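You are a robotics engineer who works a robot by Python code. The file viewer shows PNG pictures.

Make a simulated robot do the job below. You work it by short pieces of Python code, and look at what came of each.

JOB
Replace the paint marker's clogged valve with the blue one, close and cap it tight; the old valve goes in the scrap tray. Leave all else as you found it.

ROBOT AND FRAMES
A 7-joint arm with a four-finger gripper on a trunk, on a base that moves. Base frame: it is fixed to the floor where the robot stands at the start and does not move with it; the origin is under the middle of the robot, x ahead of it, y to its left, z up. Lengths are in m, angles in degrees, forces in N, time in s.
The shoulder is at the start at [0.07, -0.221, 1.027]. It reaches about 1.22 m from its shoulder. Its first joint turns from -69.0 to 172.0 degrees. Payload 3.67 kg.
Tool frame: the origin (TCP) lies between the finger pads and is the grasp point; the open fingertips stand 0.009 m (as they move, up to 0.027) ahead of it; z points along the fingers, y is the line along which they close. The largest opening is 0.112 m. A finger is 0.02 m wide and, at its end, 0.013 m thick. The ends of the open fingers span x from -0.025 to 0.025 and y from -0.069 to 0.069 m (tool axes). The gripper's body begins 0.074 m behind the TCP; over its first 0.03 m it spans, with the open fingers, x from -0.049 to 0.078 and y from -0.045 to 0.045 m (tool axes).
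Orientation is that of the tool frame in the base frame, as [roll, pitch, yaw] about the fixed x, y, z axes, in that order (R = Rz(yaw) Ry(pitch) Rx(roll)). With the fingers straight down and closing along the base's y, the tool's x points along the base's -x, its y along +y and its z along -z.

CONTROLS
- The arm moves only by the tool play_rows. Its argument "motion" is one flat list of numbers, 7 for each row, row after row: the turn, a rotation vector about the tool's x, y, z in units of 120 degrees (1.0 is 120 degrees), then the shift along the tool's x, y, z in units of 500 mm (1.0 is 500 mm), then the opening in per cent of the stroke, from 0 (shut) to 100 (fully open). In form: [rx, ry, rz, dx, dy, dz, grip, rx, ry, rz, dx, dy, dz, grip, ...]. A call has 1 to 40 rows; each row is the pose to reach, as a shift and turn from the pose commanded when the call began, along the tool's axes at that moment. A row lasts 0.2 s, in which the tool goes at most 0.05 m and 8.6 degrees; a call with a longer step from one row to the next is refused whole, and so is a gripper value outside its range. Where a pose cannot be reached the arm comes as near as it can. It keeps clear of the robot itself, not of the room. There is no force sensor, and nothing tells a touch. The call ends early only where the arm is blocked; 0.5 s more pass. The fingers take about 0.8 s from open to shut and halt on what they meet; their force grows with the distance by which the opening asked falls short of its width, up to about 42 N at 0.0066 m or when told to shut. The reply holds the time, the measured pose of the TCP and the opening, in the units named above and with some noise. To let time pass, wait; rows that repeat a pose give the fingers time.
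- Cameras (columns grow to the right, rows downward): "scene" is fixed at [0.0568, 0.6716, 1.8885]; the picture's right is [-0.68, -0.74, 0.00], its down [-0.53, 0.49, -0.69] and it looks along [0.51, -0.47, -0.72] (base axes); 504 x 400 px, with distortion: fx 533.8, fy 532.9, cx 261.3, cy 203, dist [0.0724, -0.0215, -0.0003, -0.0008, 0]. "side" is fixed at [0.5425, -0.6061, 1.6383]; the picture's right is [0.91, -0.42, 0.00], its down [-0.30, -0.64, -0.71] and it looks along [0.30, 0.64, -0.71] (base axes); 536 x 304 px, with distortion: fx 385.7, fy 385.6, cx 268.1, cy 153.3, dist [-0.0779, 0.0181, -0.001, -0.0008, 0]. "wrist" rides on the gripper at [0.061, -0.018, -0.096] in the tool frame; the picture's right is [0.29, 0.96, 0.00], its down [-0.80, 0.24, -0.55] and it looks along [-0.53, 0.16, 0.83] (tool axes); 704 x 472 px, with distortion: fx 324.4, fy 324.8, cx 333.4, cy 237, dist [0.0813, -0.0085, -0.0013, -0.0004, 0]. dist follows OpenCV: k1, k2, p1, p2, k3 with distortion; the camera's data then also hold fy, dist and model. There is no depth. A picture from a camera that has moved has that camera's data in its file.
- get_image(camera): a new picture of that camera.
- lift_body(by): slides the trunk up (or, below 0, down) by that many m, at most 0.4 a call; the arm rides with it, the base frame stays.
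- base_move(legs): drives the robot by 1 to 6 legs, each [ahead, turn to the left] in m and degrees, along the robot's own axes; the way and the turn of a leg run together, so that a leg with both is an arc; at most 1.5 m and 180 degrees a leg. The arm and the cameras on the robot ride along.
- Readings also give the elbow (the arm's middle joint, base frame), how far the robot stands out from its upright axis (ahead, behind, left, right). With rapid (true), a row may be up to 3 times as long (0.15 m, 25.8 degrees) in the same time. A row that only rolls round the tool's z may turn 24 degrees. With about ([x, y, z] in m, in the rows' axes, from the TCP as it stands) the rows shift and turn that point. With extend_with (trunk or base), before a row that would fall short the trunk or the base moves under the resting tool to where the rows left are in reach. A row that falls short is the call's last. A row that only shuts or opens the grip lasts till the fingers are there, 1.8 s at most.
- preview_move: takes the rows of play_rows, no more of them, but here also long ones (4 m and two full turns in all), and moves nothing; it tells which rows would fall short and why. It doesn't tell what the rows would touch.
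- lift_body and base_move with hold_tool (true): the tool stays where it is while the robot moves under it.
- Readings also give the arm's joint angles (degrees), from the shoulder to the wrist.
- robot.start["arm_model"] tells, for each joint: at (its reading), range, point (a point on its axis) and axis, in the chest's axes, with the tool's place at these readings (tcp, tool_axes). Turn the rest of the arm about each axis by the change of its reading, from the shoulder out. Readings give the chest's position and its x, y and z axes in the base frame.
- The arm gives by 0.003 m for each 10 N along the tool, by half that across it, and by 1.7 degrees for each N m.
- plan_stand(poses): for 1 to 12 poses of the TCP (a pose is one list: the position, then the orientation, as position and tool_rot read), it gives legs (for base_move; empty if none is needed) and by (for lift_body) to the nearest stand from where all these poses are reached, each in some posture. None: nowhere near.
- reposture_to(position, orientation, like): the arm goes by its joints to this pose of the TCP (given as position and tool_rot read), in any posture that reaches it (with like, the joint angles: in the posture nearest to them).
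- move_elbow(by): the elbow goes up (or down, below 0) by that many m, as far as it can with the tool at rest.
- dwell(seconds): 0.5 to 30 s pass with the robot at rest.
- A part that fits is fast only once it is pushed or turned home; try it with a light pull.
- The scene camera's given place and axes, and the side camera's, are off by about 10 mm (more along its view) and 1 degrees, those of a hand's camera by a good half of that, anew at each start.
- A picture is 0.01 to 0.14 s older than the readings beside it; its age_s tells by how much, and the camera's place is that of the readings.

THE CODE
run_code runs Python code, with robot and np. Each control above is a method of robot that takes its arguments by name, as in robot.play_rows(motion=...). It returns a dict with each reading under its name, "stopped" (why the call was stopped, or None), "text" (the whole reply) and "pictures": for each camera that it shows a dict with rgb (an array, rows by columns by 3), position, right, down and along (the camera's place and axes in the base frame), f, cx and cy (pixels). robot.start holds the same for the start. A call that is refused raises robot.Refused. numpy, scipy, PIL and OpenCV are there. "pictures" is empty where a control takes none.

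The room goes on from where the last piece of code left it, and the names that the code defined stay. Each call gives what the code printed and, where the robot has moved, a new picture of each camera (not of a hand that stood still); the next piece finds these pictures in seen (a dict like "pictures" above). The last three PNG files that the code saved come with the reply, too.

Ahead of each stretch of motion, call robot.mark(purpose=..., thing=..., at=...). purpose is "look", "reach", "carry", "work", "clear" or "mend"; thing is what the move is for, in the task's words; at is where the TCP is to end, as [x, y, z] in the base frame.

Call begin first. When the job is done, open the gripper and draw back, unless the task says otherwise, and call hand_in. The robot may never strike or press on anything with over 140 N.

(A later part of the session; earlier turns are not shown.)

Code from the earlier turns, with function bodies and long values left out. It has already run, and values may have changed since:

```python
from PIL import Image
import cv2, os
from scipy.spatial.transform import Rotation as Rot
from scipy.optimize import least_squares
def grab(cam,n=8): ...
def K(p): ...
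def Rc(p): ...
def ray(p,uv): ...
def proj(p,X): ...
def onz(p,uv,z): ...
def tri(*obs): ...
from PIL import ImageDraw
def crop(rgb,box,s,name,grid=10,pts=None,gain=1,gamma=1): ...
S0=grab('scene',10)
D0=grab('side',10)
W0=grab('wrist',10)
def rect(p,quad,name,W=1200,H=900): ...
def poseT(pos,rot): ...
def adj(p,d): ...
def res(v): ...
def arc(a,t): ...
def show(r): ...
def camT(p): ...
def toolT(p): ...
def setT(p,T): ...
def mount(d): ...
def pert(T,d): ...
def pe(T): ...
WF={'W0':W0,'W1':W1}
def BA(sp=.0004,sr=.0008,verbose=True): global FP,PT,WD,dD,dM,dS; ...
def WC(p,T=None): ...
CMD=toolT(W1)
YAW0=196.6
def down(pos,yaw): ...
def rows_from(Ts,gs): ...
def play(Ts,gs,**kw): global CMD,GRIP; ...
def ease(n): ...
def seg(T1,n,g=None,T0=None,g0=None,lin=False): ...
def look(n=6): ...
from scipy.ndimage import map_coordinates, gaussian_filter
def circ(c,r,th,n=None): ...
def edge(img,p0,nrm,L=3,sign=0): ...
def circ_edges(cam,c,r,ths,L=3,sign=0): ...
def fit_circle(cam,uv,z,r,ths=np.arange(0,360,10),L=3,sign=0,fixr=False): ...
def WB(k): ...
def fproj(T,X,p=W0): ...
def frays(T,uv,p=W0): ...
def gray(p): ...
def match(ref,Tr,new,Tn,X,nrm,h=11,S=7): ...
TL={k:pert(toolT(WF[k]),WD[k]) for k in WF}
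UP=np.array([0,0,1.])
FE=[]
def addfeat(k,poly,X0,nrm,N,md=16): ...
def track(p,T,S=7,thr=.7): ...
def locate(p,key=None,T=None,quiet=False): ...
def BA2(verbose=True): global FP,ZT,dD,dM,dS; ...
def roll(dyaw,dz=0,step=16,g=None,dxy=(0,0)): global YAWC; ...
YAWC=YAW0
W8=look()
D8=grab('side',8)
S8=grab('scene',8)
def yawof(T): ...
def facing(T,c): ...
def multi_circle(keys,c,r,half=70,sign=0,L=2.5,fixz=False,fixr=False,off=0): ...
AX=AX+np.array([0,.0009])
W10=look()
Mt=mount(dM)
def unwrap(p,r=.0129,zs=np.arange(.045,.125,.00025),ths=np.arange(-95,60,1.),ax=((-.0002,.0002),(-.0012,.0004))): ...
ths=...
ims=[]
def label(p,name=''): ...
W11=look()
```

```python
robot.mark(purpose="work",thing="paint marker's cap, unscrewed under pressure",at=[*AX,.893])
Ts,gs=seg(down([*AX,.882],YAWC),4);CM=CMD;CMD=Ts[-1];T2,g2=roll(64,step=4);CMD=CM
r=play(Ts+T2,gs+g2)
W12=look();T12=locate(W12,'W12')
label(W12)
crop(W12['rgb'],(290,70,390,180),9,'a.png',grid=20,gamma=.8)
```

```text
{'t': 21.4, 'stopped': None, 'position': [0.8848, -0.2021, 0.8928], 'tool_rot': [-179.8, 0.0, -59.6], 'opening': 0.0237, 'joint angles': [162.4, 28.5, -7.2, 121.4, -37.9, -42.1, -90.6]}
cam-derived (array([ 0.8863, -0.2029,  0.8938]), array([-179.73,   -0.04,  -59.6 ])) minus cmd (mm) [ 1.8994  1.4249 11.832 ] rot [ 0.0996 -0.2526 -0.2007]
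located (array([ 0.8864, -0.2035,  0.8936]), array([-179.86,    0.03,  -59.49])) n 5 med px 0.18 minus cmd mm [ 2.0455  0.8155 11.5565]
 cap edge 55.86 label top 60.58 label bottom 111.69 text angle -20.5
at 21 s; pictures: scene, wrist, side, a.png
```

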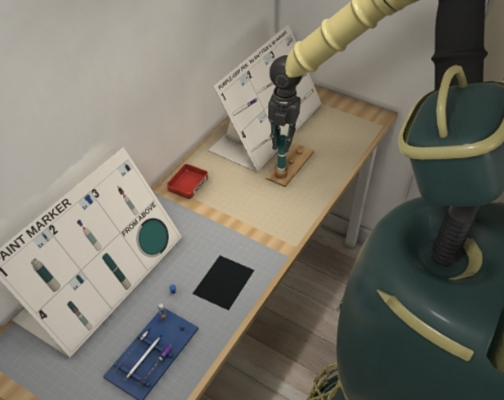

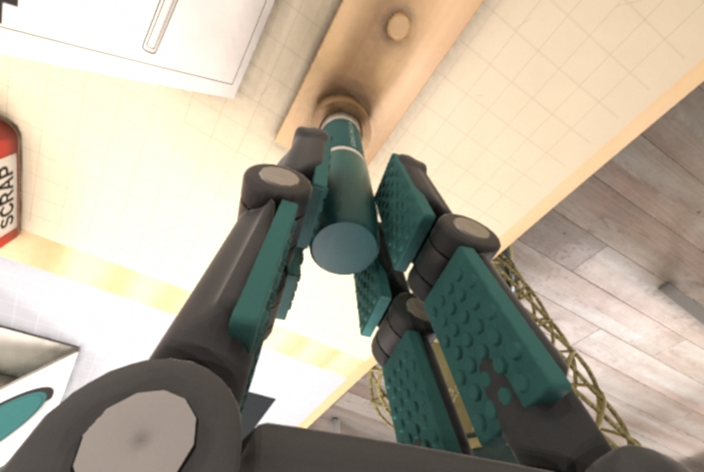

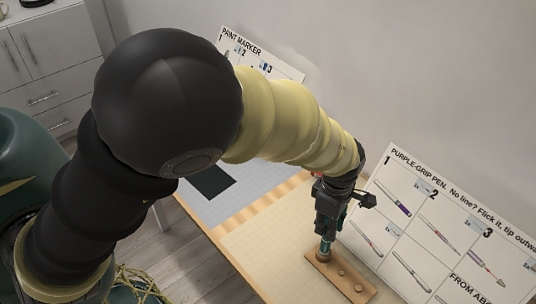

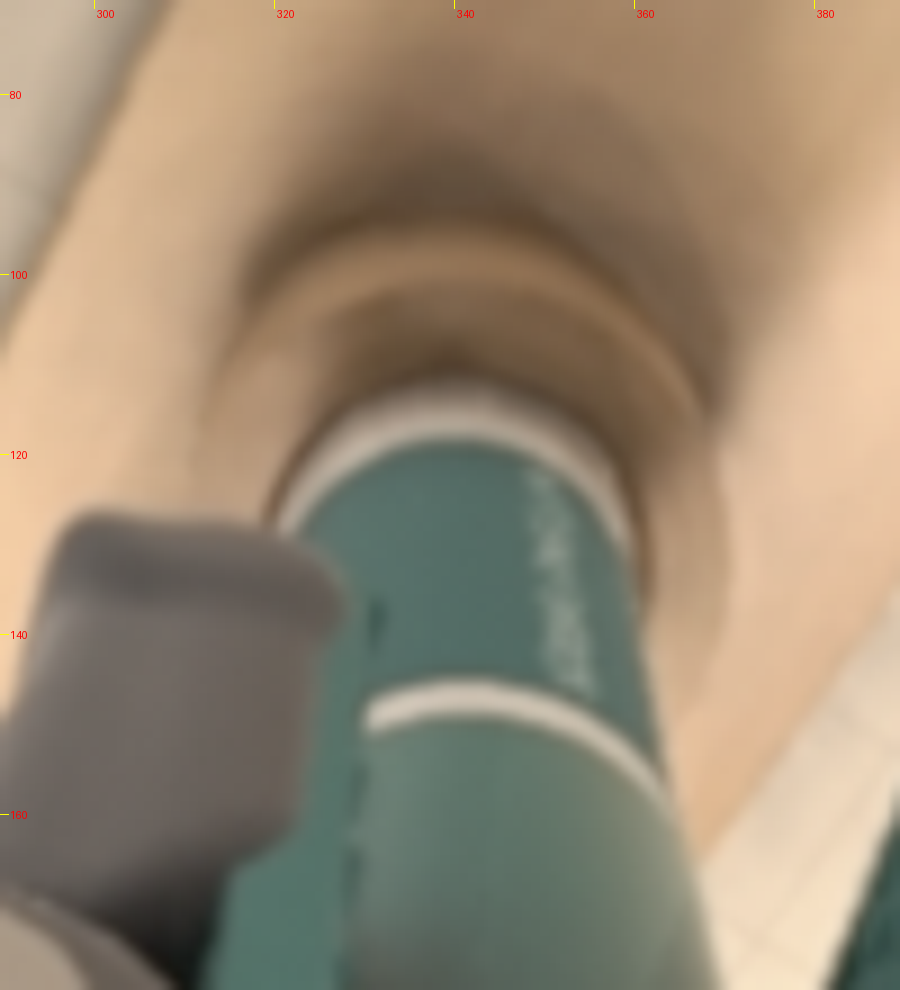

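```python
import matplotlib;matplotlib.use('Agg');import matplotlib.pyplot as plt
fig,ax=plt.subplots(2,1,figsize=(12,10))
ths=np.arange(110,235,1.)
for j,k in enumerate(('W4','W5','W6','W7','W8','W9','W10','W11','W12')):
    img=WF[k]['rgb'].astype(float).mean(2);rr=np.arange(.0105,.0135,.00005);R=[]
    for a in np.radians(ths):
        u=fproj(Mt,np.c_[-.0002+rr*np.cos(a),.0002+rr*np.sin(a),0*rr-.0039]);v=map_coordinates(img,[u[:,1],u[:,0]],order=1)
        lo,hi=v[:8].mean(),v[-8:].mean();R.append(rr[-1]-((v-lo)/(hi-lo)).sum()*.00005 if hi-lo>80 else np.nan)
    R=np.array(R)*1000;ok=np.isfinite(R)&(ths>135)&(ths<215)
    if ok.sum()>20:
        d=R-np.polyval(np.polyfit(ths[ok],R[ok],4),ths);ax[0].plot(ths[ok],d[ok]+j*.1,label=k)
    U,zs,th=unwrap(WF[k]);pr=U[:,(th>-15)&(th<3),0].mean(1);ax[1].plot(zs*1000,(pr-pr[:20].mean())/(pr[20:80].max()-pr[:20].mean()),label=k)
ax[0].legend();ax[1].set_xlim(50,68);ax[1].set_ylim(-.5,1.2);ax[1].legend();plt.savefig('a.png');plt.close()
S12=grab('scene',10);D12=grab('side',10)
crop(S12['rgb'],(258,130,308,190),16,'b.png')
crop(S0['rgb'],(20,245,70,300),18,'c.png')
```

```text
Traceback (most recent call last):
  File "code31", line 2, in <module>
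    import matplotlib;matplotlib.use('Agg');import matplotlib.pyplot as plt
    ^^^^^^^^^^^^^^^^^
ModuleNotFoundError: No module named 'matplotlib'
at 21 s; pictures: none, as the robot has not moved
```

```python
def plot(curves,xl,yl,name,W=1100,H=800):
    im=Image.new('RGB',(W,H),'white');d=ImageDraw.Draw(im);cols=['red','green','blue','orange','purple','brown','black','magenta','teal','gray']
    fx=lambda x:40+(x-xl[0])/(xl[1]-xl[0])*(W-60);fy=lambda y:H-30-(y-yl[0])/(yl[1]-yl[0])*(H-50)
    for x in np.linspace(*xl,11): d.line([(fx(x),0),(fx(x),H-30)],fill='#ddd');d.text((fx(x)-10,H-25),'%.4g'%x,fill='black')
    for y in np.linspace(*yl,11): d.line([(40,fy(y)),(W,fy(y))],fill='#ddd');d.text((2,fy(y)-5),'%.3g'%y,fill='black')
    for i,(n,x,y) in enumerate(curves):
        d.line([(fx(a),fy(b)) for a,b in zip(x,y) if np.isfinite(b)],fill=cols[i%10],width=2);d.text((W-70,10+12*i),n,fill=cols[i%10])
    im.save(name)
ths=np.arange(110,235,1.);c1=[];c2=[]
for j,k in enumerate(('W4','W5','W6','W7','W8','W9','W10','W11','W12')):
    img=WF[k]['rgb'].astype(float).mean(2);rr=np.arange(.0105,.0135,.00005);R=[]
    for a in np.radians(ths):
        u=fproj(Mt,np.c_[-.0002+rr*np.cos(a),.0002+rr*np.sin(a),0*rr-.0039]);v=map_coordinates(img,[u[:,1],u[:,0]],order=1)
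        lo,hi=v[:8].mean(),v[-8:].mean();R.append(rr[-1]-((v-lo)/(hi-lo)).sum()*.00005 if hi-lo>80 else np.nan)
    R=np.array(R)*1000;ok=np.isfinite(R)&(ths>140)&(ths<225)
    if ok.sum()>20:
        d=R-np.polyval(np.polyfit(ths[ok],R[ok],4),ths);c1.append((k,ths[ok],d[ok]+j*.1))
    U,zs,th=unwrap(WF[k]);pr=U[:,(th>-15)&(th<3),0].mean(1);c2.append((k,zs*1000,(pr-pr[:20].mean())/(pr[20:80].max()-pr[:20].mean())))
plot(c1,(130,230),(-.1,.9),'a.png');plot(c2,(50,70),(-.6,1.1),'b.png')
crop(S0['rgb'],(20,245,70,300),18,'c.png')
```

```text
at 21 s; pictures: a.png, b.png, c.png
```

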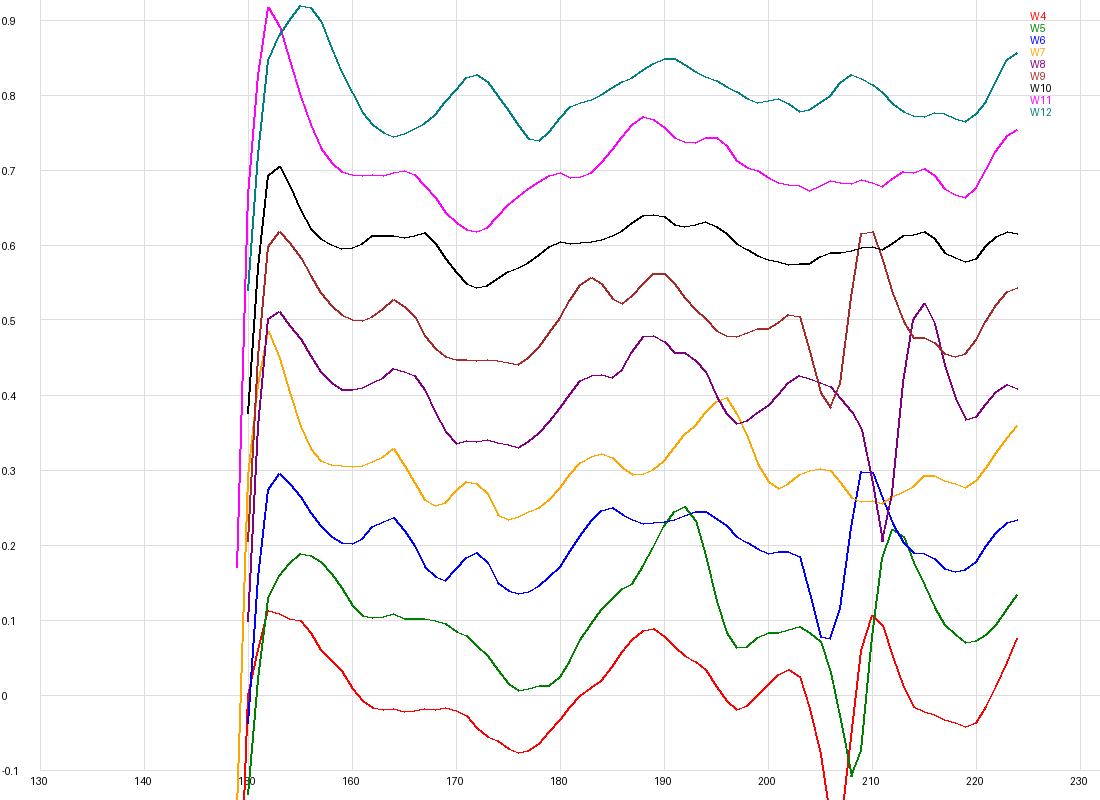

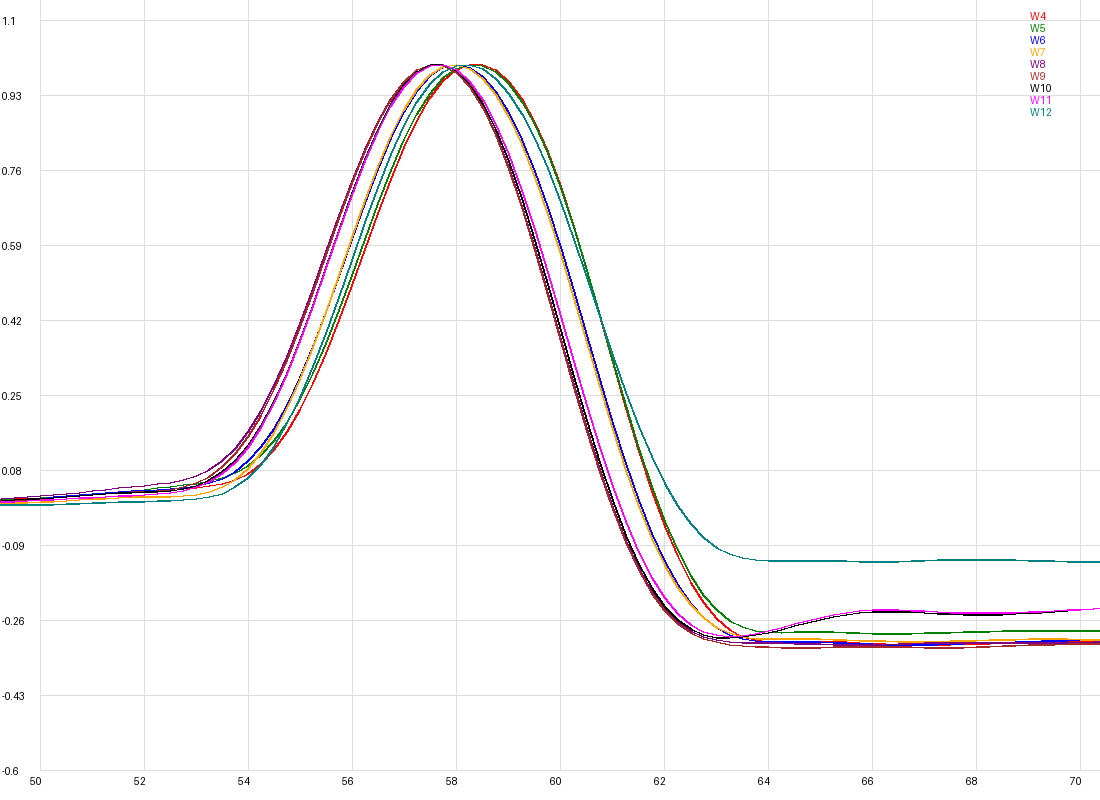

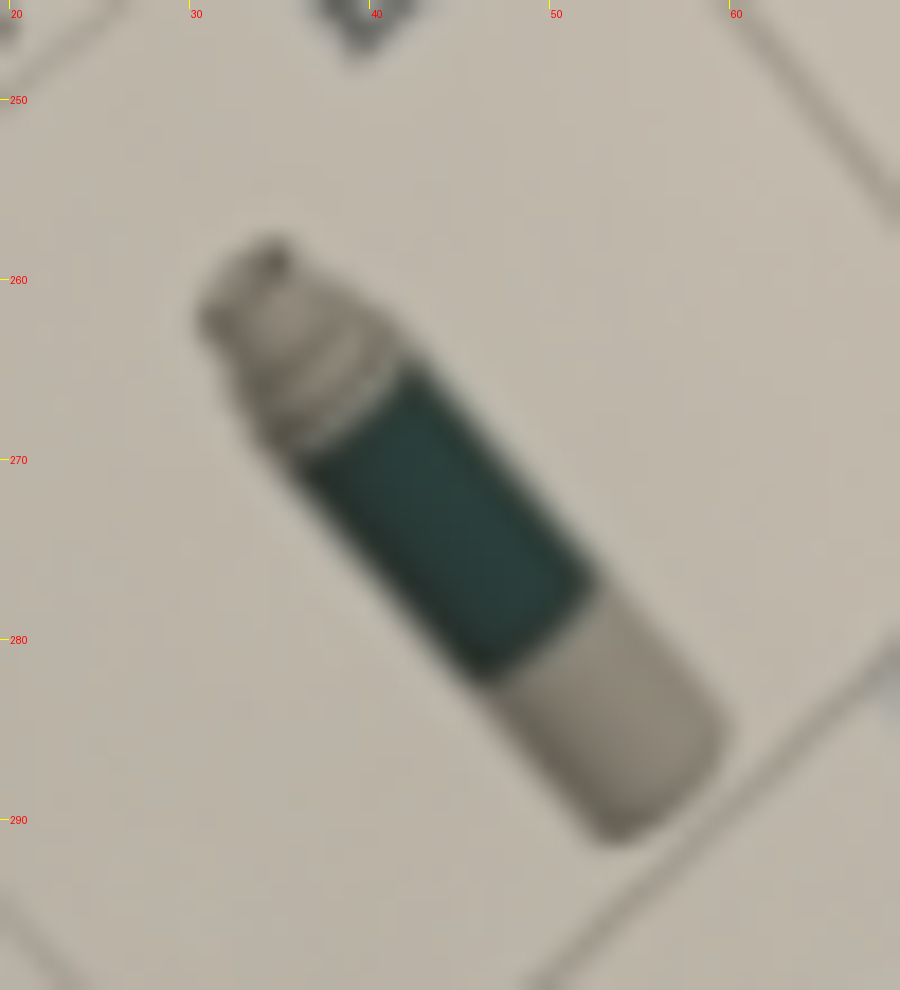

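```python
def barrel_inhand(p,zl=.110,r=.0129):
    # centre of the label's lower edge in tool axes
    cam=setT(p,Mt);c=np.array([-.001,.0003,zl])
    for it in range(3):
        E=circ_edges(cam,c,r,np.arange(-70,36,4),2.5,1);d=frays(Mt,E);Q=Mt[:3,3]+d*((zl-Mt[2,3])/d[:,2])[:,None]
        s=least_squares(lambda v:np.linalg.norm(Q[:,:2]-v,axis=1)-r,c[:2],loss='soft_l1',f_scale=.0002,x_scale=.001);c=np.r_[s.x,zl]
    return c
for k in('W2','W3'):
    print(k,multi_circle([k],[.8855,-.2028,.7842],.0129,half=60,sign=1,fixz=True,fixr=True)[:3])
for k in('W4','W5','W6','W7','W8','W9','W10','W11','W12'):
    c=barrel_inhand(WF[k]);print(k,c*1000,(TL[k]@[*c,1])[:3])
for k in('W9','W10','W11','W12'):
    print(k,'socket',multi_circle([k],[.8857,-.2031,.7717],.01476,half=70,sign=1,fixz=True,fixr=True)[:3])
crop(W8['rgb'],(315,90,365,130),22,'a.png',grid=5,gamma=.6)
crop(W0['rgb'],(400,290,445,330),22,'b.png',grid=5,gamma=.8)
```

```text
W2 (array([ 0.8859, -0.2026,  0.7842]), np.float64(0.012899878308947163), np.float64(0.00026421066770182896))
W3 (array([ 0.8858, -0.2027,  0.7842]), np.float64(0.012899933916036029), np.float64(0.00010224392190341239))
W4 [ -0.5146   0.0531 110.    ] [ 0.8862 -0.2031  0.7842]
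W5 [ -0.5509   0.0602 110.    ] [ 0.886  -0.2037  0.7982]
W6 [ -0.766    0.2296 110.    ] [ 0.8857 -0.2036  0.7841]
W7 [ -0.8295   0.3113 110.    ] [ 0.8855 -0.2034  0.7848]
W8 [ -1.1489   0.2892 110.    ] [ 0.8859 -0.2048  0.8269]
W9 [ -1.1166   0.3052 110.    ] [ 0.8858 -0.2035  0.784 ]
W10 [ -1.0905   0.2423 110.    ] [ 0.886  -0.203   0.7841]
W11 [ -1.1297   0.2178 110.    ] [ 0.8862 -0.2029  0.7873]
W12 [ -0.6006   0.5629 110.    ] [ 0.8859 -0.2031  0.7836]
W9 socket (array([ 0.8857, -0.2033,  0.7717]), np.float64(0.014760075925025797), np.float64(0.00024992783595355713))
W10 socket (array([ 0.8858, -0.203 ,  0.7717]), np.float64(0.014760073358793379), np.float64(0.00012274026550604492))
W11 socket (array([ 0.8858, -0.203 ,  0.7717]), np.float64(0.014760024500929758), np.float64(0.00011112943424833853))
W12 socket (array([ 0.8859, -0.2037,  0.7717]), np.float64(0.014759868920020581), np.float64(0.00036183162962477627))
at 21 s; pictures: a.png, b.png
```

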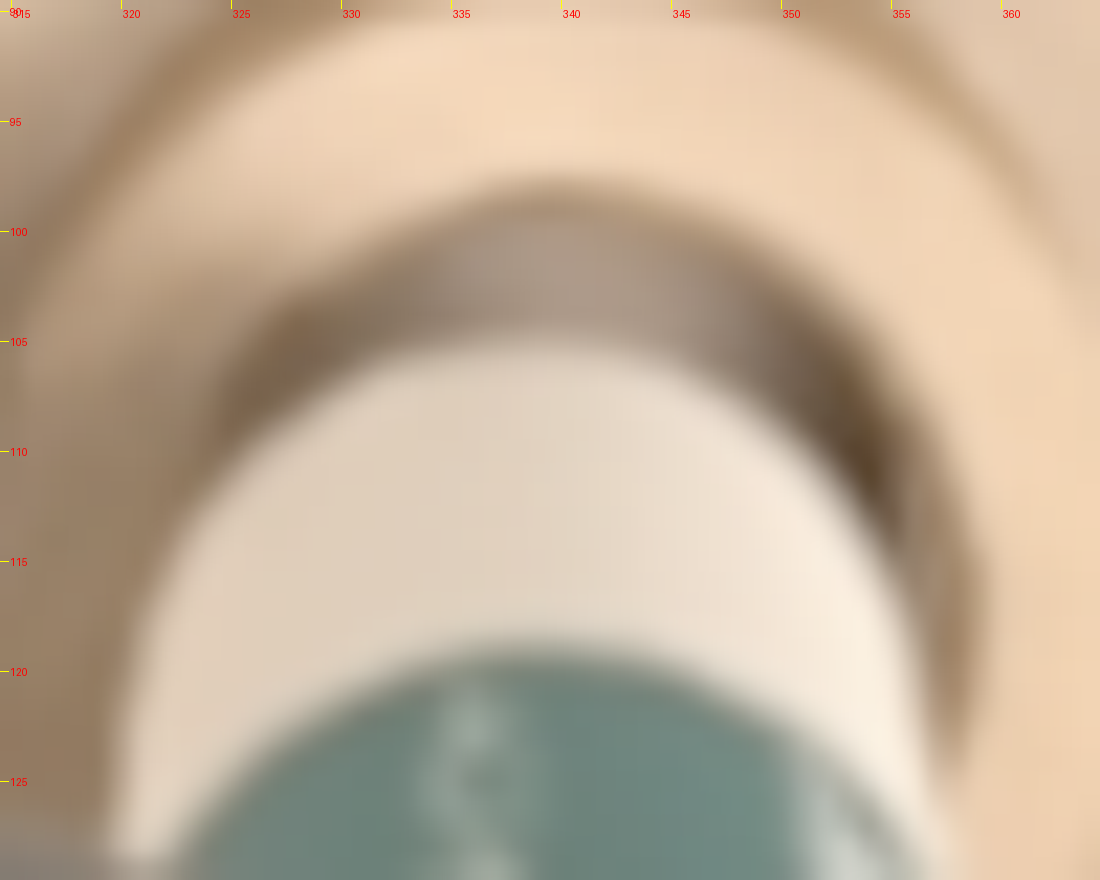

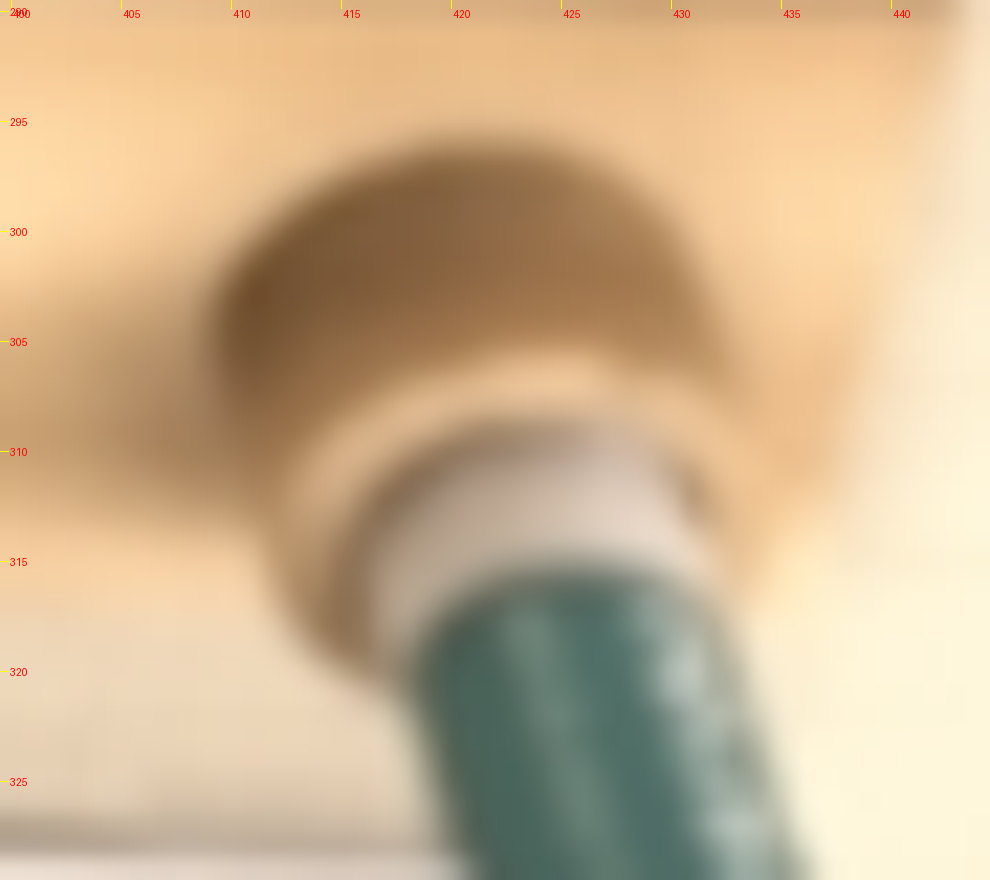

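```python
nvec=np.array([np.cos(np.radians(16.6)),np.sin(np.radians(16.6)),0]);tvec=np.array([nvec[1],-nvec[0],0])
def tilted(z,th,yaw=YAW0,up=0,side=0,zp=.758):
    T=down([*AX,z],yaw);R=Rot.from_rotvec(nvec*np.radians(th)).as_matrix();P_=np.array([*AX,zp])
    T[:3,:3]=R@T[:3,:3];T[:3,3]=P_+R@(T[:3,3]-P_+np.array([0,0,up]))+side*tvec;return T
print(tilted(.894,2)[:3,3]-[*AX,.894],tvec)
robot.mark(purpose="work",thing="paint marker, wedged in its socket to pull the cap",at=list(tilted(.894,2)[:3,3]))
CM=CMD;Ta,ga=seg(down([*AX,.894],YAWC),2);CMD=Ta[-1];Tb,gb=roll(YAW0-YAWC,step=21);CMD=Tb[-1];Tc,gc=seg(tilted(.894,2),4);CMD=CM
r=play(Ta+Tb+Tc,ga+gb+gc)
def state(key):
    p=look();T=locate(p,key);c=barrel_inhand(p)
    print('barrel in hand mm',c*1000,'in base',(T@[*c,1])[:3]);e=T[:3,3]-CMD[:3,3]
    print('err along t,n,z mm',e@tvec*1000,e@nvec*1000,e[2]*1000,'tilt',np.degrees(Rot.from_matrix(T[:3,:3]@down([0,0,0],YAWC)[:3,:3].T).as_rotvec()@np.array([nvec,tvec,UP]).T))
    label(p)
    for i,n in zip(range(len(FE)-4,len(FE)),('peg1','peg2','stFL','stBR')):
        f=FE[i]
        if key in f['obs']: print(n,np.round(f['obs'][key]-fproj(T@Mt,f['X'])[0],2),end=' ')
    crop(p['rgb'],(290,70,390,180),9,'a.png',grid=20,gamma=.8);return p
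W13=state('W13')
```

```text
[ 0.0014 -0.0045 -0.0001] [ 0.2857 -0.9583  0.    ]
{'t': 23.8, 'stopped': None, 'position': [0.886, -0.2067, 0.8924], 'tool_rot': [178.1, -0.1, -163.1], 'opening': 0.0237, 'joint angles': [157.5, 8.9, -20.2, 120.8, 2.7, -36.1, -24.3]}
cam-derived (array([ 0.8881, -0.2071,  0.8944]), array([ 177.99,   -0.25, -163.22])) minus cmd (mm) [2.3285 1.7362 0.4866] rot [-0.0632  0.2369  0.1817]
located (array([ 0.887 , -0.2077,  0.8945]), array([ 177.99,   -0.11, -163.3 ])) n 66 med px 0.09 minus cmd mm [1.2906 1.1658 0.5758]
barrel in hand mm [ -0.6215   0.4496 110.    ] in base [ 0.8862 -0.2034  0.7846]
err along t,n,z mm -0.7484632648945747 1.5698694414982417 0.57578629734234 tilt [ 2.0057 -0.1129  0.0936]
 cap edge 55.87 label top 60.65 label bottom 111.69 text angle 3.4
peg1 [ 0.   -0.14] peg2 [-0.02 -0.15] stFL [0.48 0.37] stBR [0.29 0.23]
at 24 s; pictures: scene, wrist, side, a.png
```

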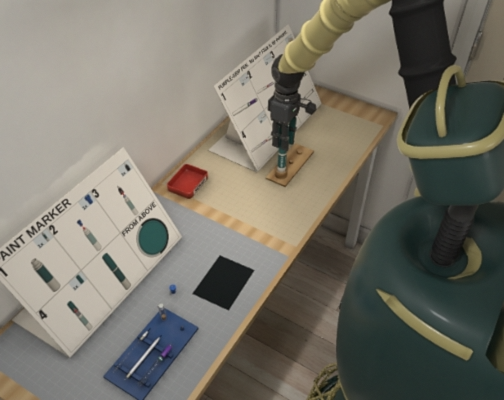

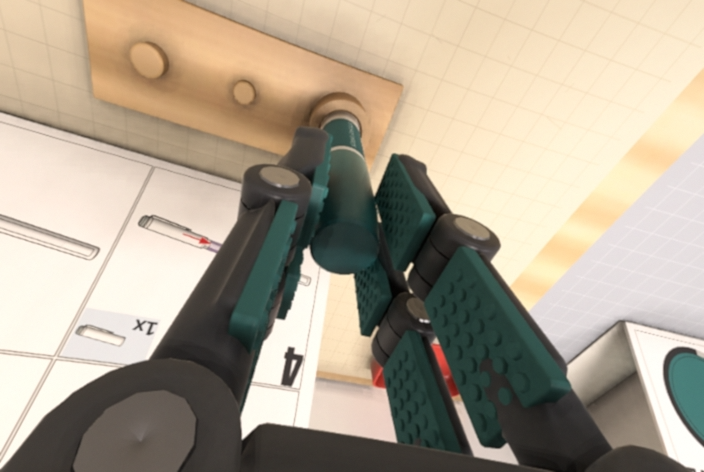

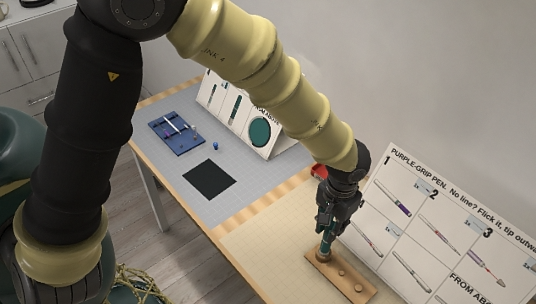

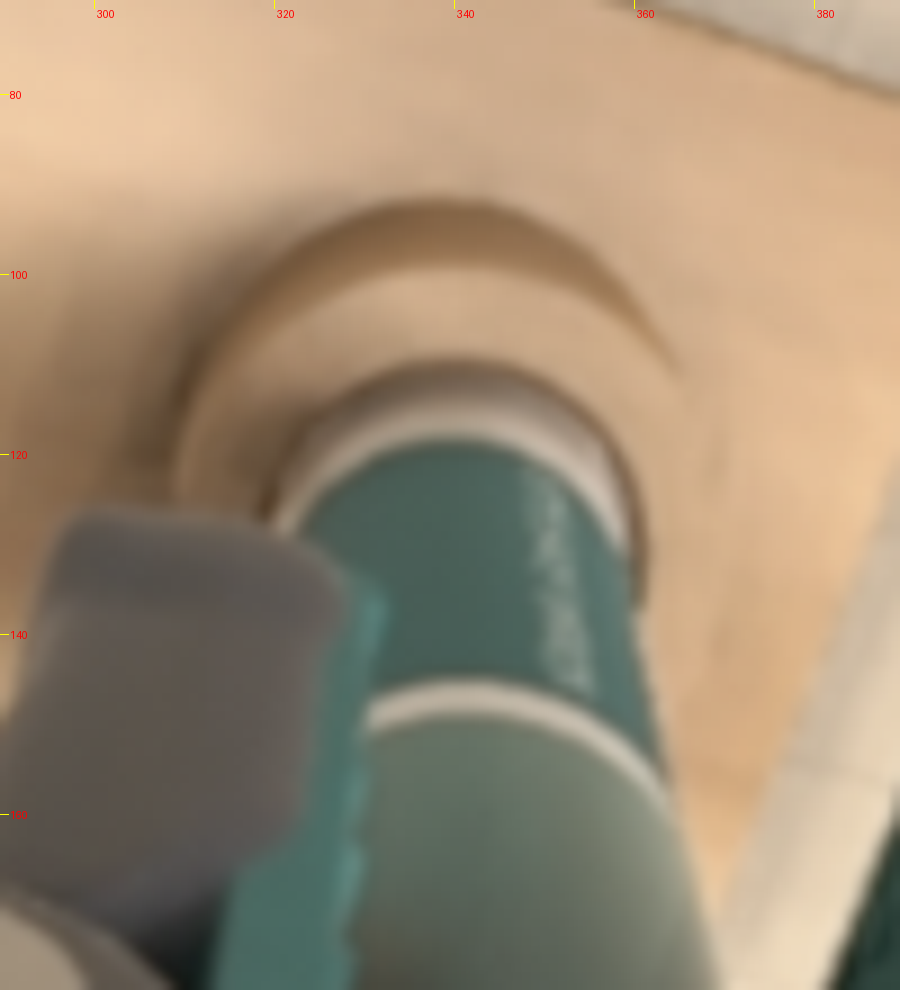

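```python
r=play(*seg(tilted(.894,4),4))
W14=state('W14')
```

```text
{'t': 24.9, 'stopped': None, 'position': [0.8871, -0.2118, 0.8938], 'tool_rot': [176.0, 0.0, -163.2], 'opening': 0.0237, 'joint angles': [157.8, 10.9, -20.5, 120.2, 3.2, -36.8, -25.7]}
cam-derived (array([ 0.888 , -0.2117,  0.8943]), array([ 176.09,    0.  , -163.24])) minus cmd (mm) [0.8725 1.7031 0.6747] rot [-0.0805 -0.0284  0.1644]
located (array([ 0.8881, -0.2126,  0.8946]), array([ 176.01,    0.06, -163.26])) n 66 med px 0.08 minus cmd mm [0.9604 0.7946 0.9346]
barrel in hand mm [ -0.608    0.5249 110.    ] in base [ 0.8864 -0.2046  0.7849]
err along t,n,z mm -0.48713974526415893 1.1473959034417383 0.9345651981610414 tilt [3.9922 0.0567 0.1416]
 cap edge 55.86 label top 60.59 label bottom 111.69 text angle 3.4
peg1 [ 0.19 -0.08] peg2 [ 0.12 -0.07] stFL [1.02 0.61] stBR [0.26 0.1 ]
at 25 s; pictures: scene, wrist, side, a.png
```

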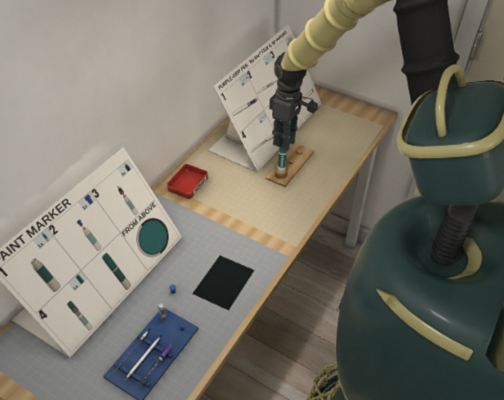

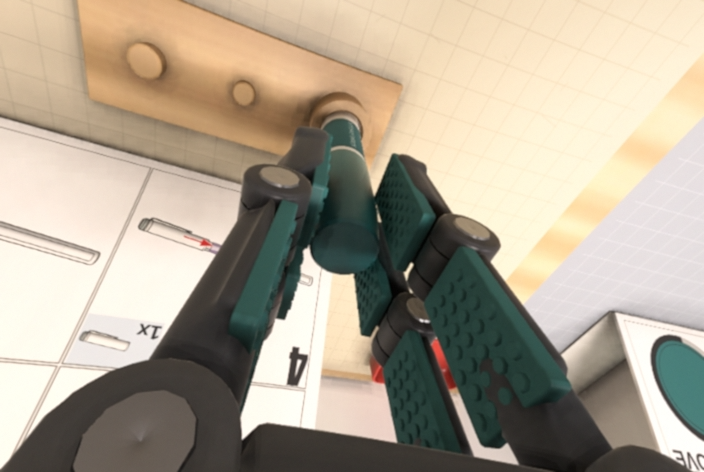

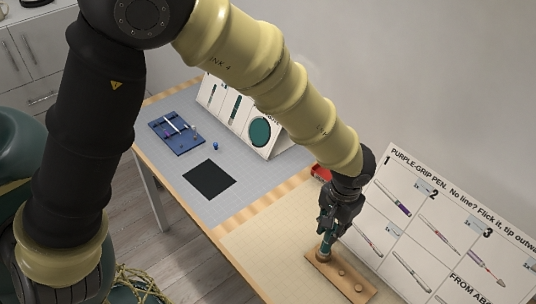

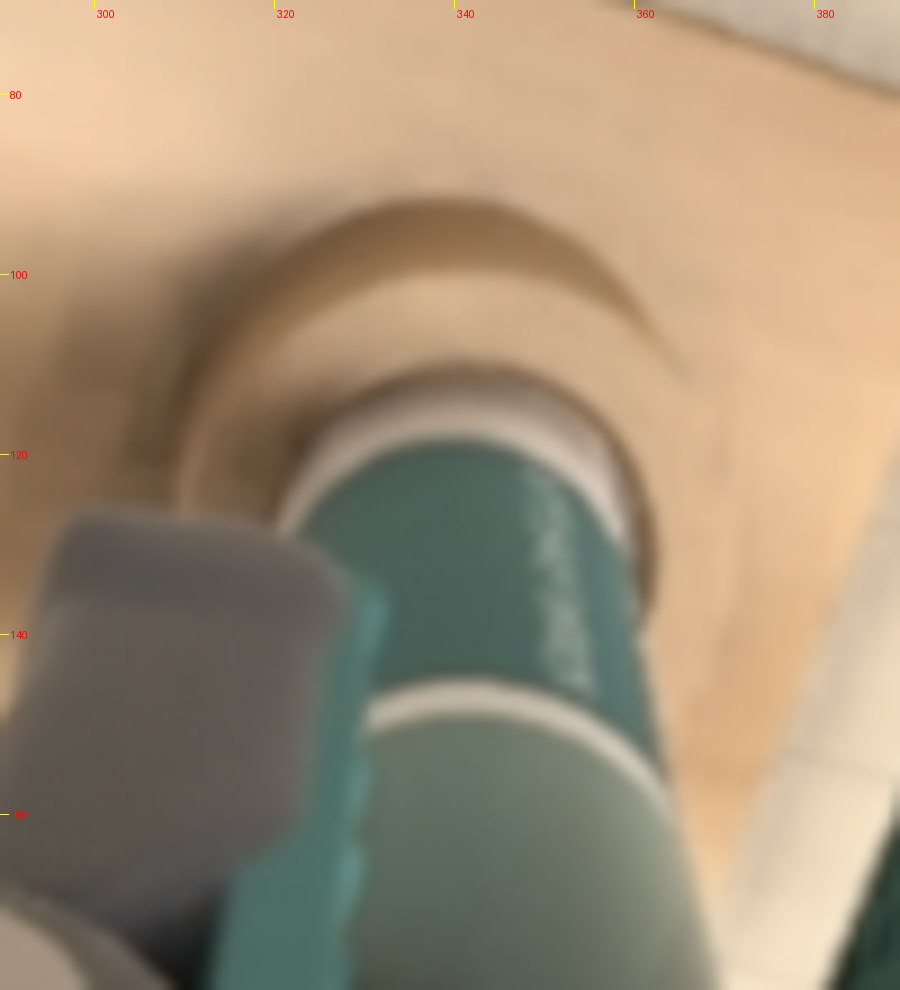

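```python
S14=grab('scene',10);D14=grab('side',10)
def side_by(ims,box,s,name,gamma=1):
    x0,y0,x1,y1=box
    a=np.hstack([(((i[y0:y1,x0:x1]/255.)**gamma)*255).astype(np.uint8) for i in ims]);Image.fromarray(a).resize((int(a.shape[1]*s),int(a.shape[0]*s)),Image.BICUBIC).save(name)
def dif(a,b,g=4):
    a=a.astype(float);b=b.astype(float);return np.clip((b/gaussian_filter(b,(6,6,0))-a/gaussian_filter(a,(6,6,0)))*128*g+128,0,255).astype(np.uint8)
side_by([S0['rgb'],S14['rgb'],dif(S0['rgb'],S14['rgb'])],(258,135,320,195),8,'a.png')
side_by([D0['rgb'],D14['rgb'],dif(D0['rgb'],D14['rgb'])],(298,235,382,304),6,'b.png')
def shift(a,b,box):
    x0,y0,x1,y1=box;f=lambda i:(lambda g:(gaussian_filter(g,.6)-gaussian_filter(g,2.5))[y0:y1,x0:x1].astype(np.float32))(np.log(i.mean(2)+10))
    w=np.eye(2,3,dtype=np.float32)
    try: cc,w=cv2.findTransformECC(f(a),f(b),w,cv2.MOTION_TRANSLATION,(3,50,1e-5),None,1)
    except Exception as e: return None
    return np.round(w[:,2],2),round(cc,2)
def standcheck(S,D):
    print('scene BL',shift(S0['rgb'],S['rgb'],(258,170,273,184)),'FL',shift(S0['rgb'],S['rgb'],(277,179,293,193)),'FR',shift(S0['rgb'],S['rgb'],(305,143,320,158)))
    print('side FL',shift(D0['rgb'],D['rgb'],(296,248,311,263)),'BR',shift(D0['rgb'],D['rgb'],(369,283,384,298)),'peg2',shift(D0['rgb'],D['rgb'],(350,280,366,296)))
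standcheck(S8,D8);standcheck(S12,D12);standcheck(S14,D14)
```

```text
scene BL (array([-0.08,  0.04], dtype=float32), 0.99) FL (array([-0.02, -0.01], dtype=float32), 1.0) FR (array([-0.01,  0.05], dtype=float32), 0.99)
side FL (array([-0.25, -0.25], dtype=float32), 0.98) BR (array([ 0.11, -0.04], dtype=float32), 0.98) peg2 (array([-0.11,  0.05], dtype=float32), 0.98)
Traceback (most recent call last):
  File "code36", line 19, in <module>
    standcheck(S8,D8);standcheck(S12,D12);standcheck(S14,D14)
                                 ^^^
NameError: name 'S12' is not defined
at 25 s; pictures: a.png, b.png
```

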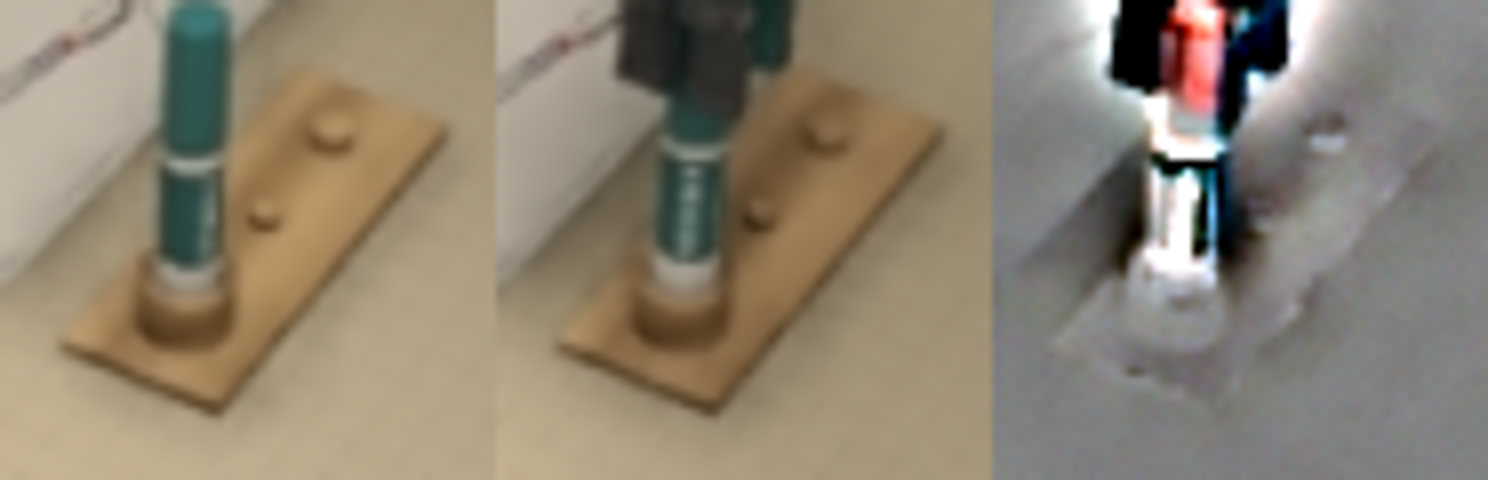

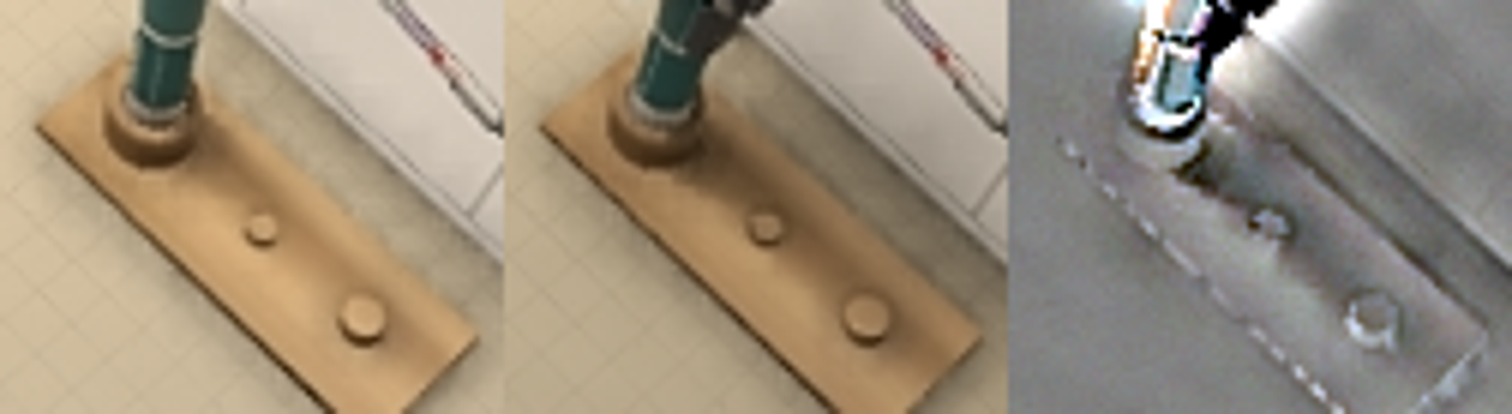

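```python
r=play(*seg(tilted(.894,6),4))
W15=state('W15')
S15=grab('scene',6);D15=grab('side',6);print();standcheck(S15,D15)
```

```text
{'t': 25.9, 'stopped': None, 'position': [0.8891, -0.2152, 0.8939], 'tool_rot': [174.0, -0.3, -163.3], 'opening': 0.0237, 'joint angles': [157.9, 12.7, -20.6, 119.3, 3.2, -38.3, -26.4]}
cam-derived (array([ 0.8893, -0.2168,  0.8955]), array([ 174.01,   -0.37, -163.26])) minus cmd (mm) [0.8813 1.0959 2.2587] rot [-0.1134  0.3482  0.1382]
located (array([ 0.8901, -0.2165,  0.8945]), array([ 174.09,   -0.27, -163.35])) n 63 med px 0.1 minus cmd mm [1.6198 1.428  1.246 ]
barrel in hand mm [ -0.5848   0.3634 110.    ] in base [ 0.8868 -0.2053  0.7851]
err along t,n,z mm -0.9056777434257047 1.960262488477589 1.2459624595658747 tilt [ 5.9093 -0.2721  0.0358]
 cap edge 55.88 label top 60.65 label bottom 111.82 text angle 3.4
peg1 [ 0.35 -0.01] peg2 [0.22 0.07] stFL [1.53 0.71] stBR [0.37 0.1 ] 
scene BL (array([-0.1 , -0.01], dtype=float32), 0.99) FL (array([-0.02, -0.02], dtype=float32), 1.0) FR (array([ 0.04, -0.  ], dtype=float32), 0.99)
side FL (array([-0.22, -0.15], dtype=float32), 0.99) BR (array([ 0.21, -0.12], dtype=float32), 0.94) peg2 (array([0.01, 0.07], dtype=float32), 0.97)
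at 26 s; pictures: scene, wrist, side, a.png
```

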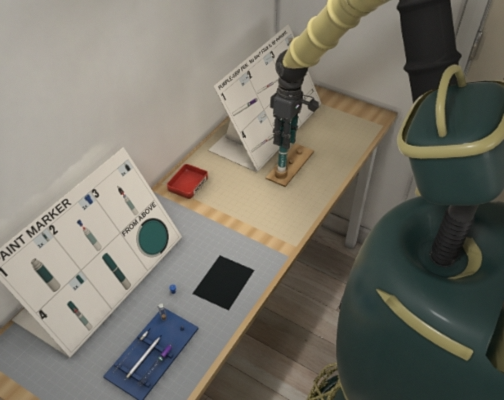

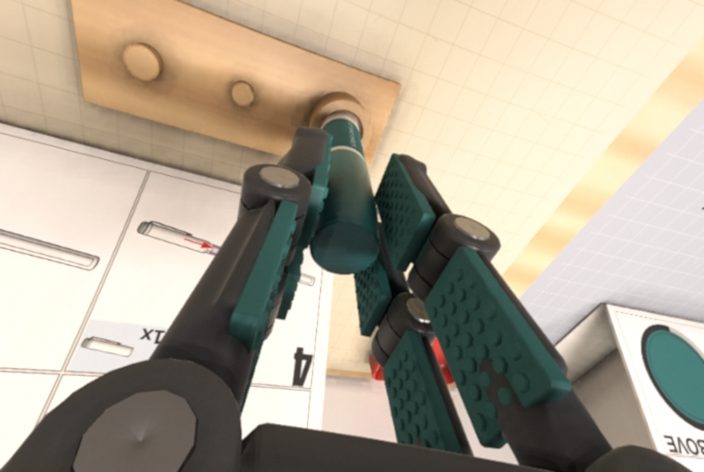

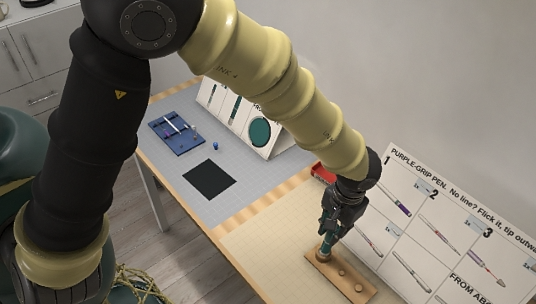

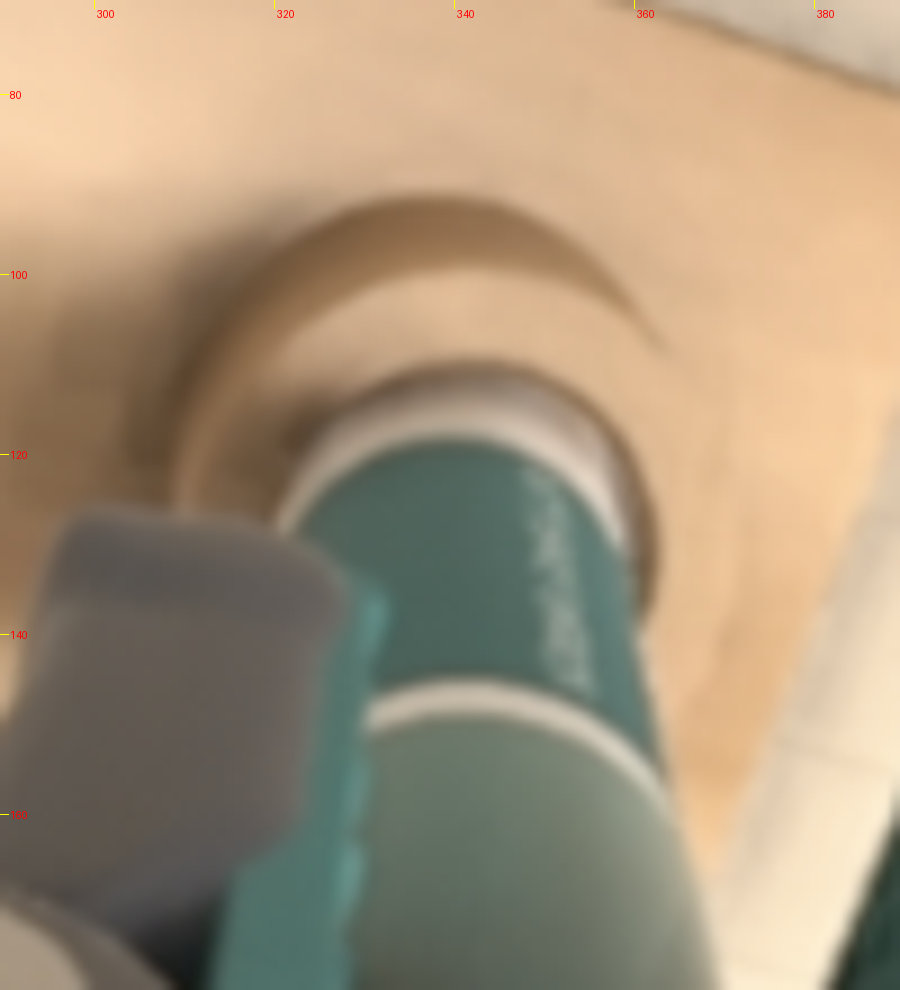

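```python
r=play(*seg(tilted(.894,7.5),4))
W16=state('W16')
S15=grab('scene',6);D15=grab('side',6);print();standcheck(S15,D15)
```

```text
{'t': 26.9, 'stopped': None, 'position': [0.89, -0.2187, 0.893], 'tool_rot': [173.0, -0.1, -163.3], 'opening': 0.0237, 'joint angles': [158.1, 13.8, -20.7, 119.0, 3.3, -38.9, -26.9]}
cam-derived (array([ 0.8904, -0.2188,  0.8941]), array([ 172.9 ,   -0.27, -163.3 ])) minus cmd (mm) [0.9386 2.5328 1.2492] rot [-0.455   0.1422  0.1016]
located (array([ 0.8907, -0.2187,  0.8944]), array([ 173.  ,   -0.22, -163.33])) n 63 med px 0.08 minus cmd mm [1.1904 2.6043 1.5493]
barrel in hand mm [ -0.5686   0.2001 110.    ] in base [ 0.8869 -0.2056  0.7852]
err along t,n,z mm -2.1556268356948993 1.8848020905492902 1.5492955243878725 tilt [ 7.0033 -0.2199  0.0597]
 cap edge 55.91 label top 60.67 label bottom 111.85 text angle 3.3
peg1 [ 0.2  -0.09] peg2 [0.34 0.24] stBR [ 0.03 -0.09] 
scene BL (array([-0.08, -0.03], dtype=float32), 0.99) FL (array([ 0.01, -0.01], dtype=float32), 1.0) FR (array([0.11, 0.03], dtype=float32), 0.99)
side FL (array([-0.14, -0.1 ], dtype=float32), 0.99) BR (array([ 0.18, -0.1 ], dtype=float32), 0.93) peg2 (array([0.05, 0.07], dtype=float32), 0.96)
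at 27 s; pictures: scene, wrist, side, a.png
```

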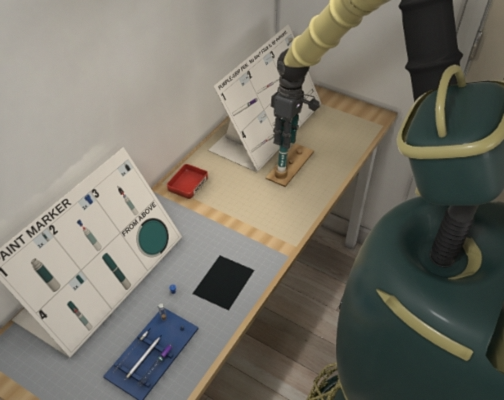

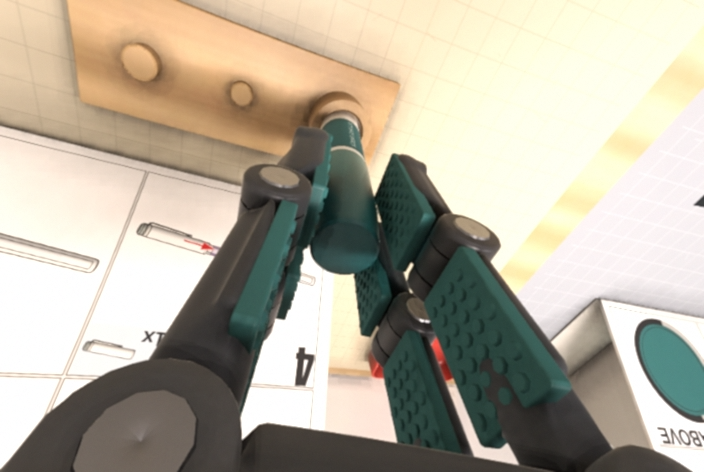

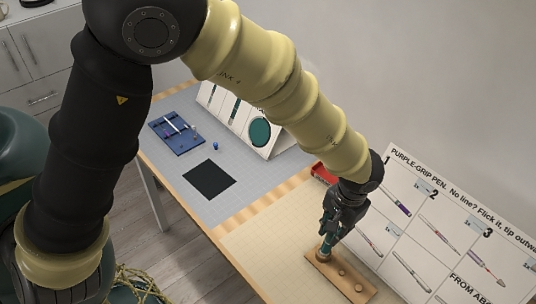

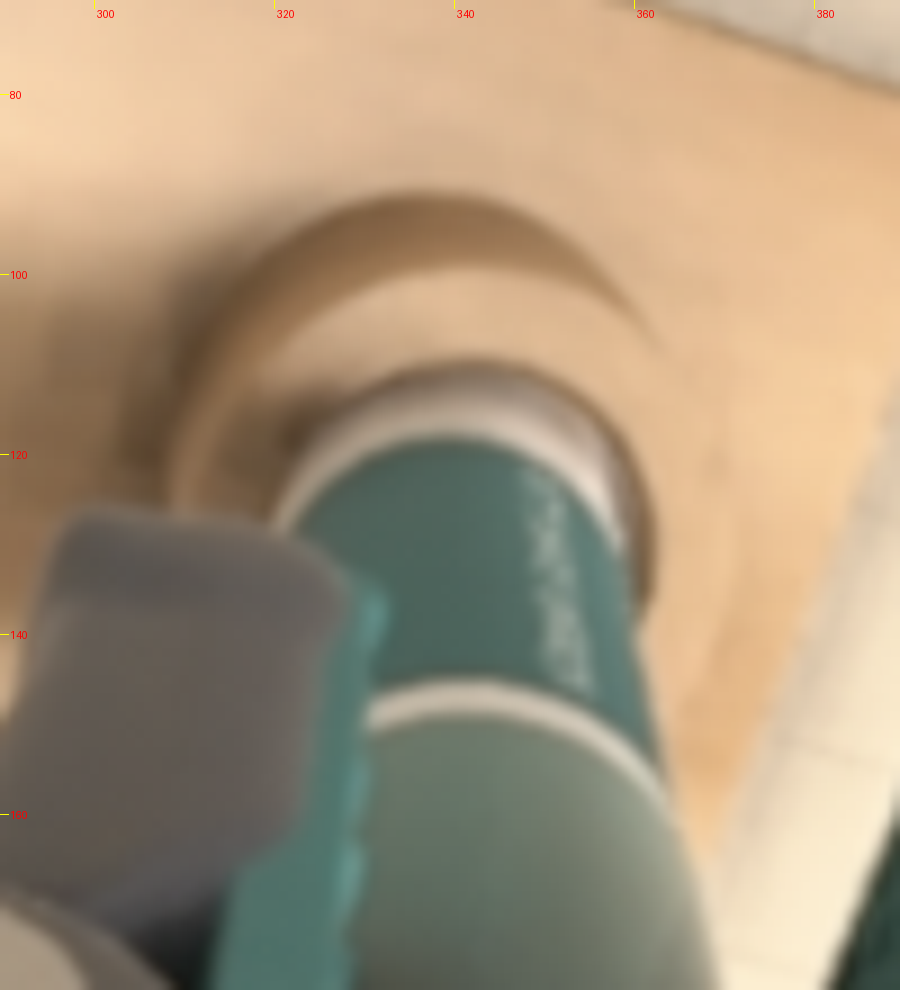

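```python
robot.mark(purpose="work",thing="paint marker's cap, pulled off",at=list(tilted(.894,7.5,up=.009)[:3,3]))
r=play(*seg(tilted(.894,7.5,up=.009),7))
W17=state('W17')
S15=grab('scene',6);D15=grab('side',6);print();standcheck(S15,D15)
crop(S15['rgb'],(258,130,308,190),16,'b.png')
```

```text
{'t': 28.5, 'stopped': None, 'position': [0.8894, -0.2194, 0.9001], 'tool_rot': [171.9, -0.1, -163.4], 'opening': 0.0237, 'joint angles': [159.0, 14.3, -20.9, 118.8, 3.3, -39.8, -27.2]}
cam-derived (array([ 0.8896, -0.2194,  0.901 ]), array([ 172.03,   -0.16, -163.19])) minus cmd (mm) [-0.2102  3.0334 -0.7939] rot [0.4009 0.2825 0.2057]
located (array([ 0.8898, -0.2206,  0.9005]), array([ 172.08,   -0.09, -163.37])) n 64 med px 0.09 minus cmd mm [-0.0326  1.8037 -1.2687]
barrel in hand mm [ -0.1044  -1.1558 110.    ] in base [ 0.8857 -0.2072  0.7914]
err along t,n,z mm -1.7378098763809489 0.4840462841767775 -1.268677311874633 tilt [ 7.9232 -0.0908  0.0223]
 cap edge 59.54 label top 65.67 label bottom 114.12 text angle 2.6
peg1 [0.11 0.01] peg2 [0.4 0.2] stBR [0.28 0.32] 
scene BL (array([-0.04,  0.02], dtype=float32), 0.99) FL (array([-0.03, -0.02], dtype=float32), 1.0) FR (array([0.11, 0.05], dtype=float32), 0.99)
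side FL (array([-0.15, -0.15], dtype=float32), 0.99) BR (array([ 0.23, -0.07], dtype=float32), 0.94) peg2 (array([0.12, 0.08], dtype=float32), 0.97)
at 28 s; pictures: scene, wrist, side, a.png, b.png
```

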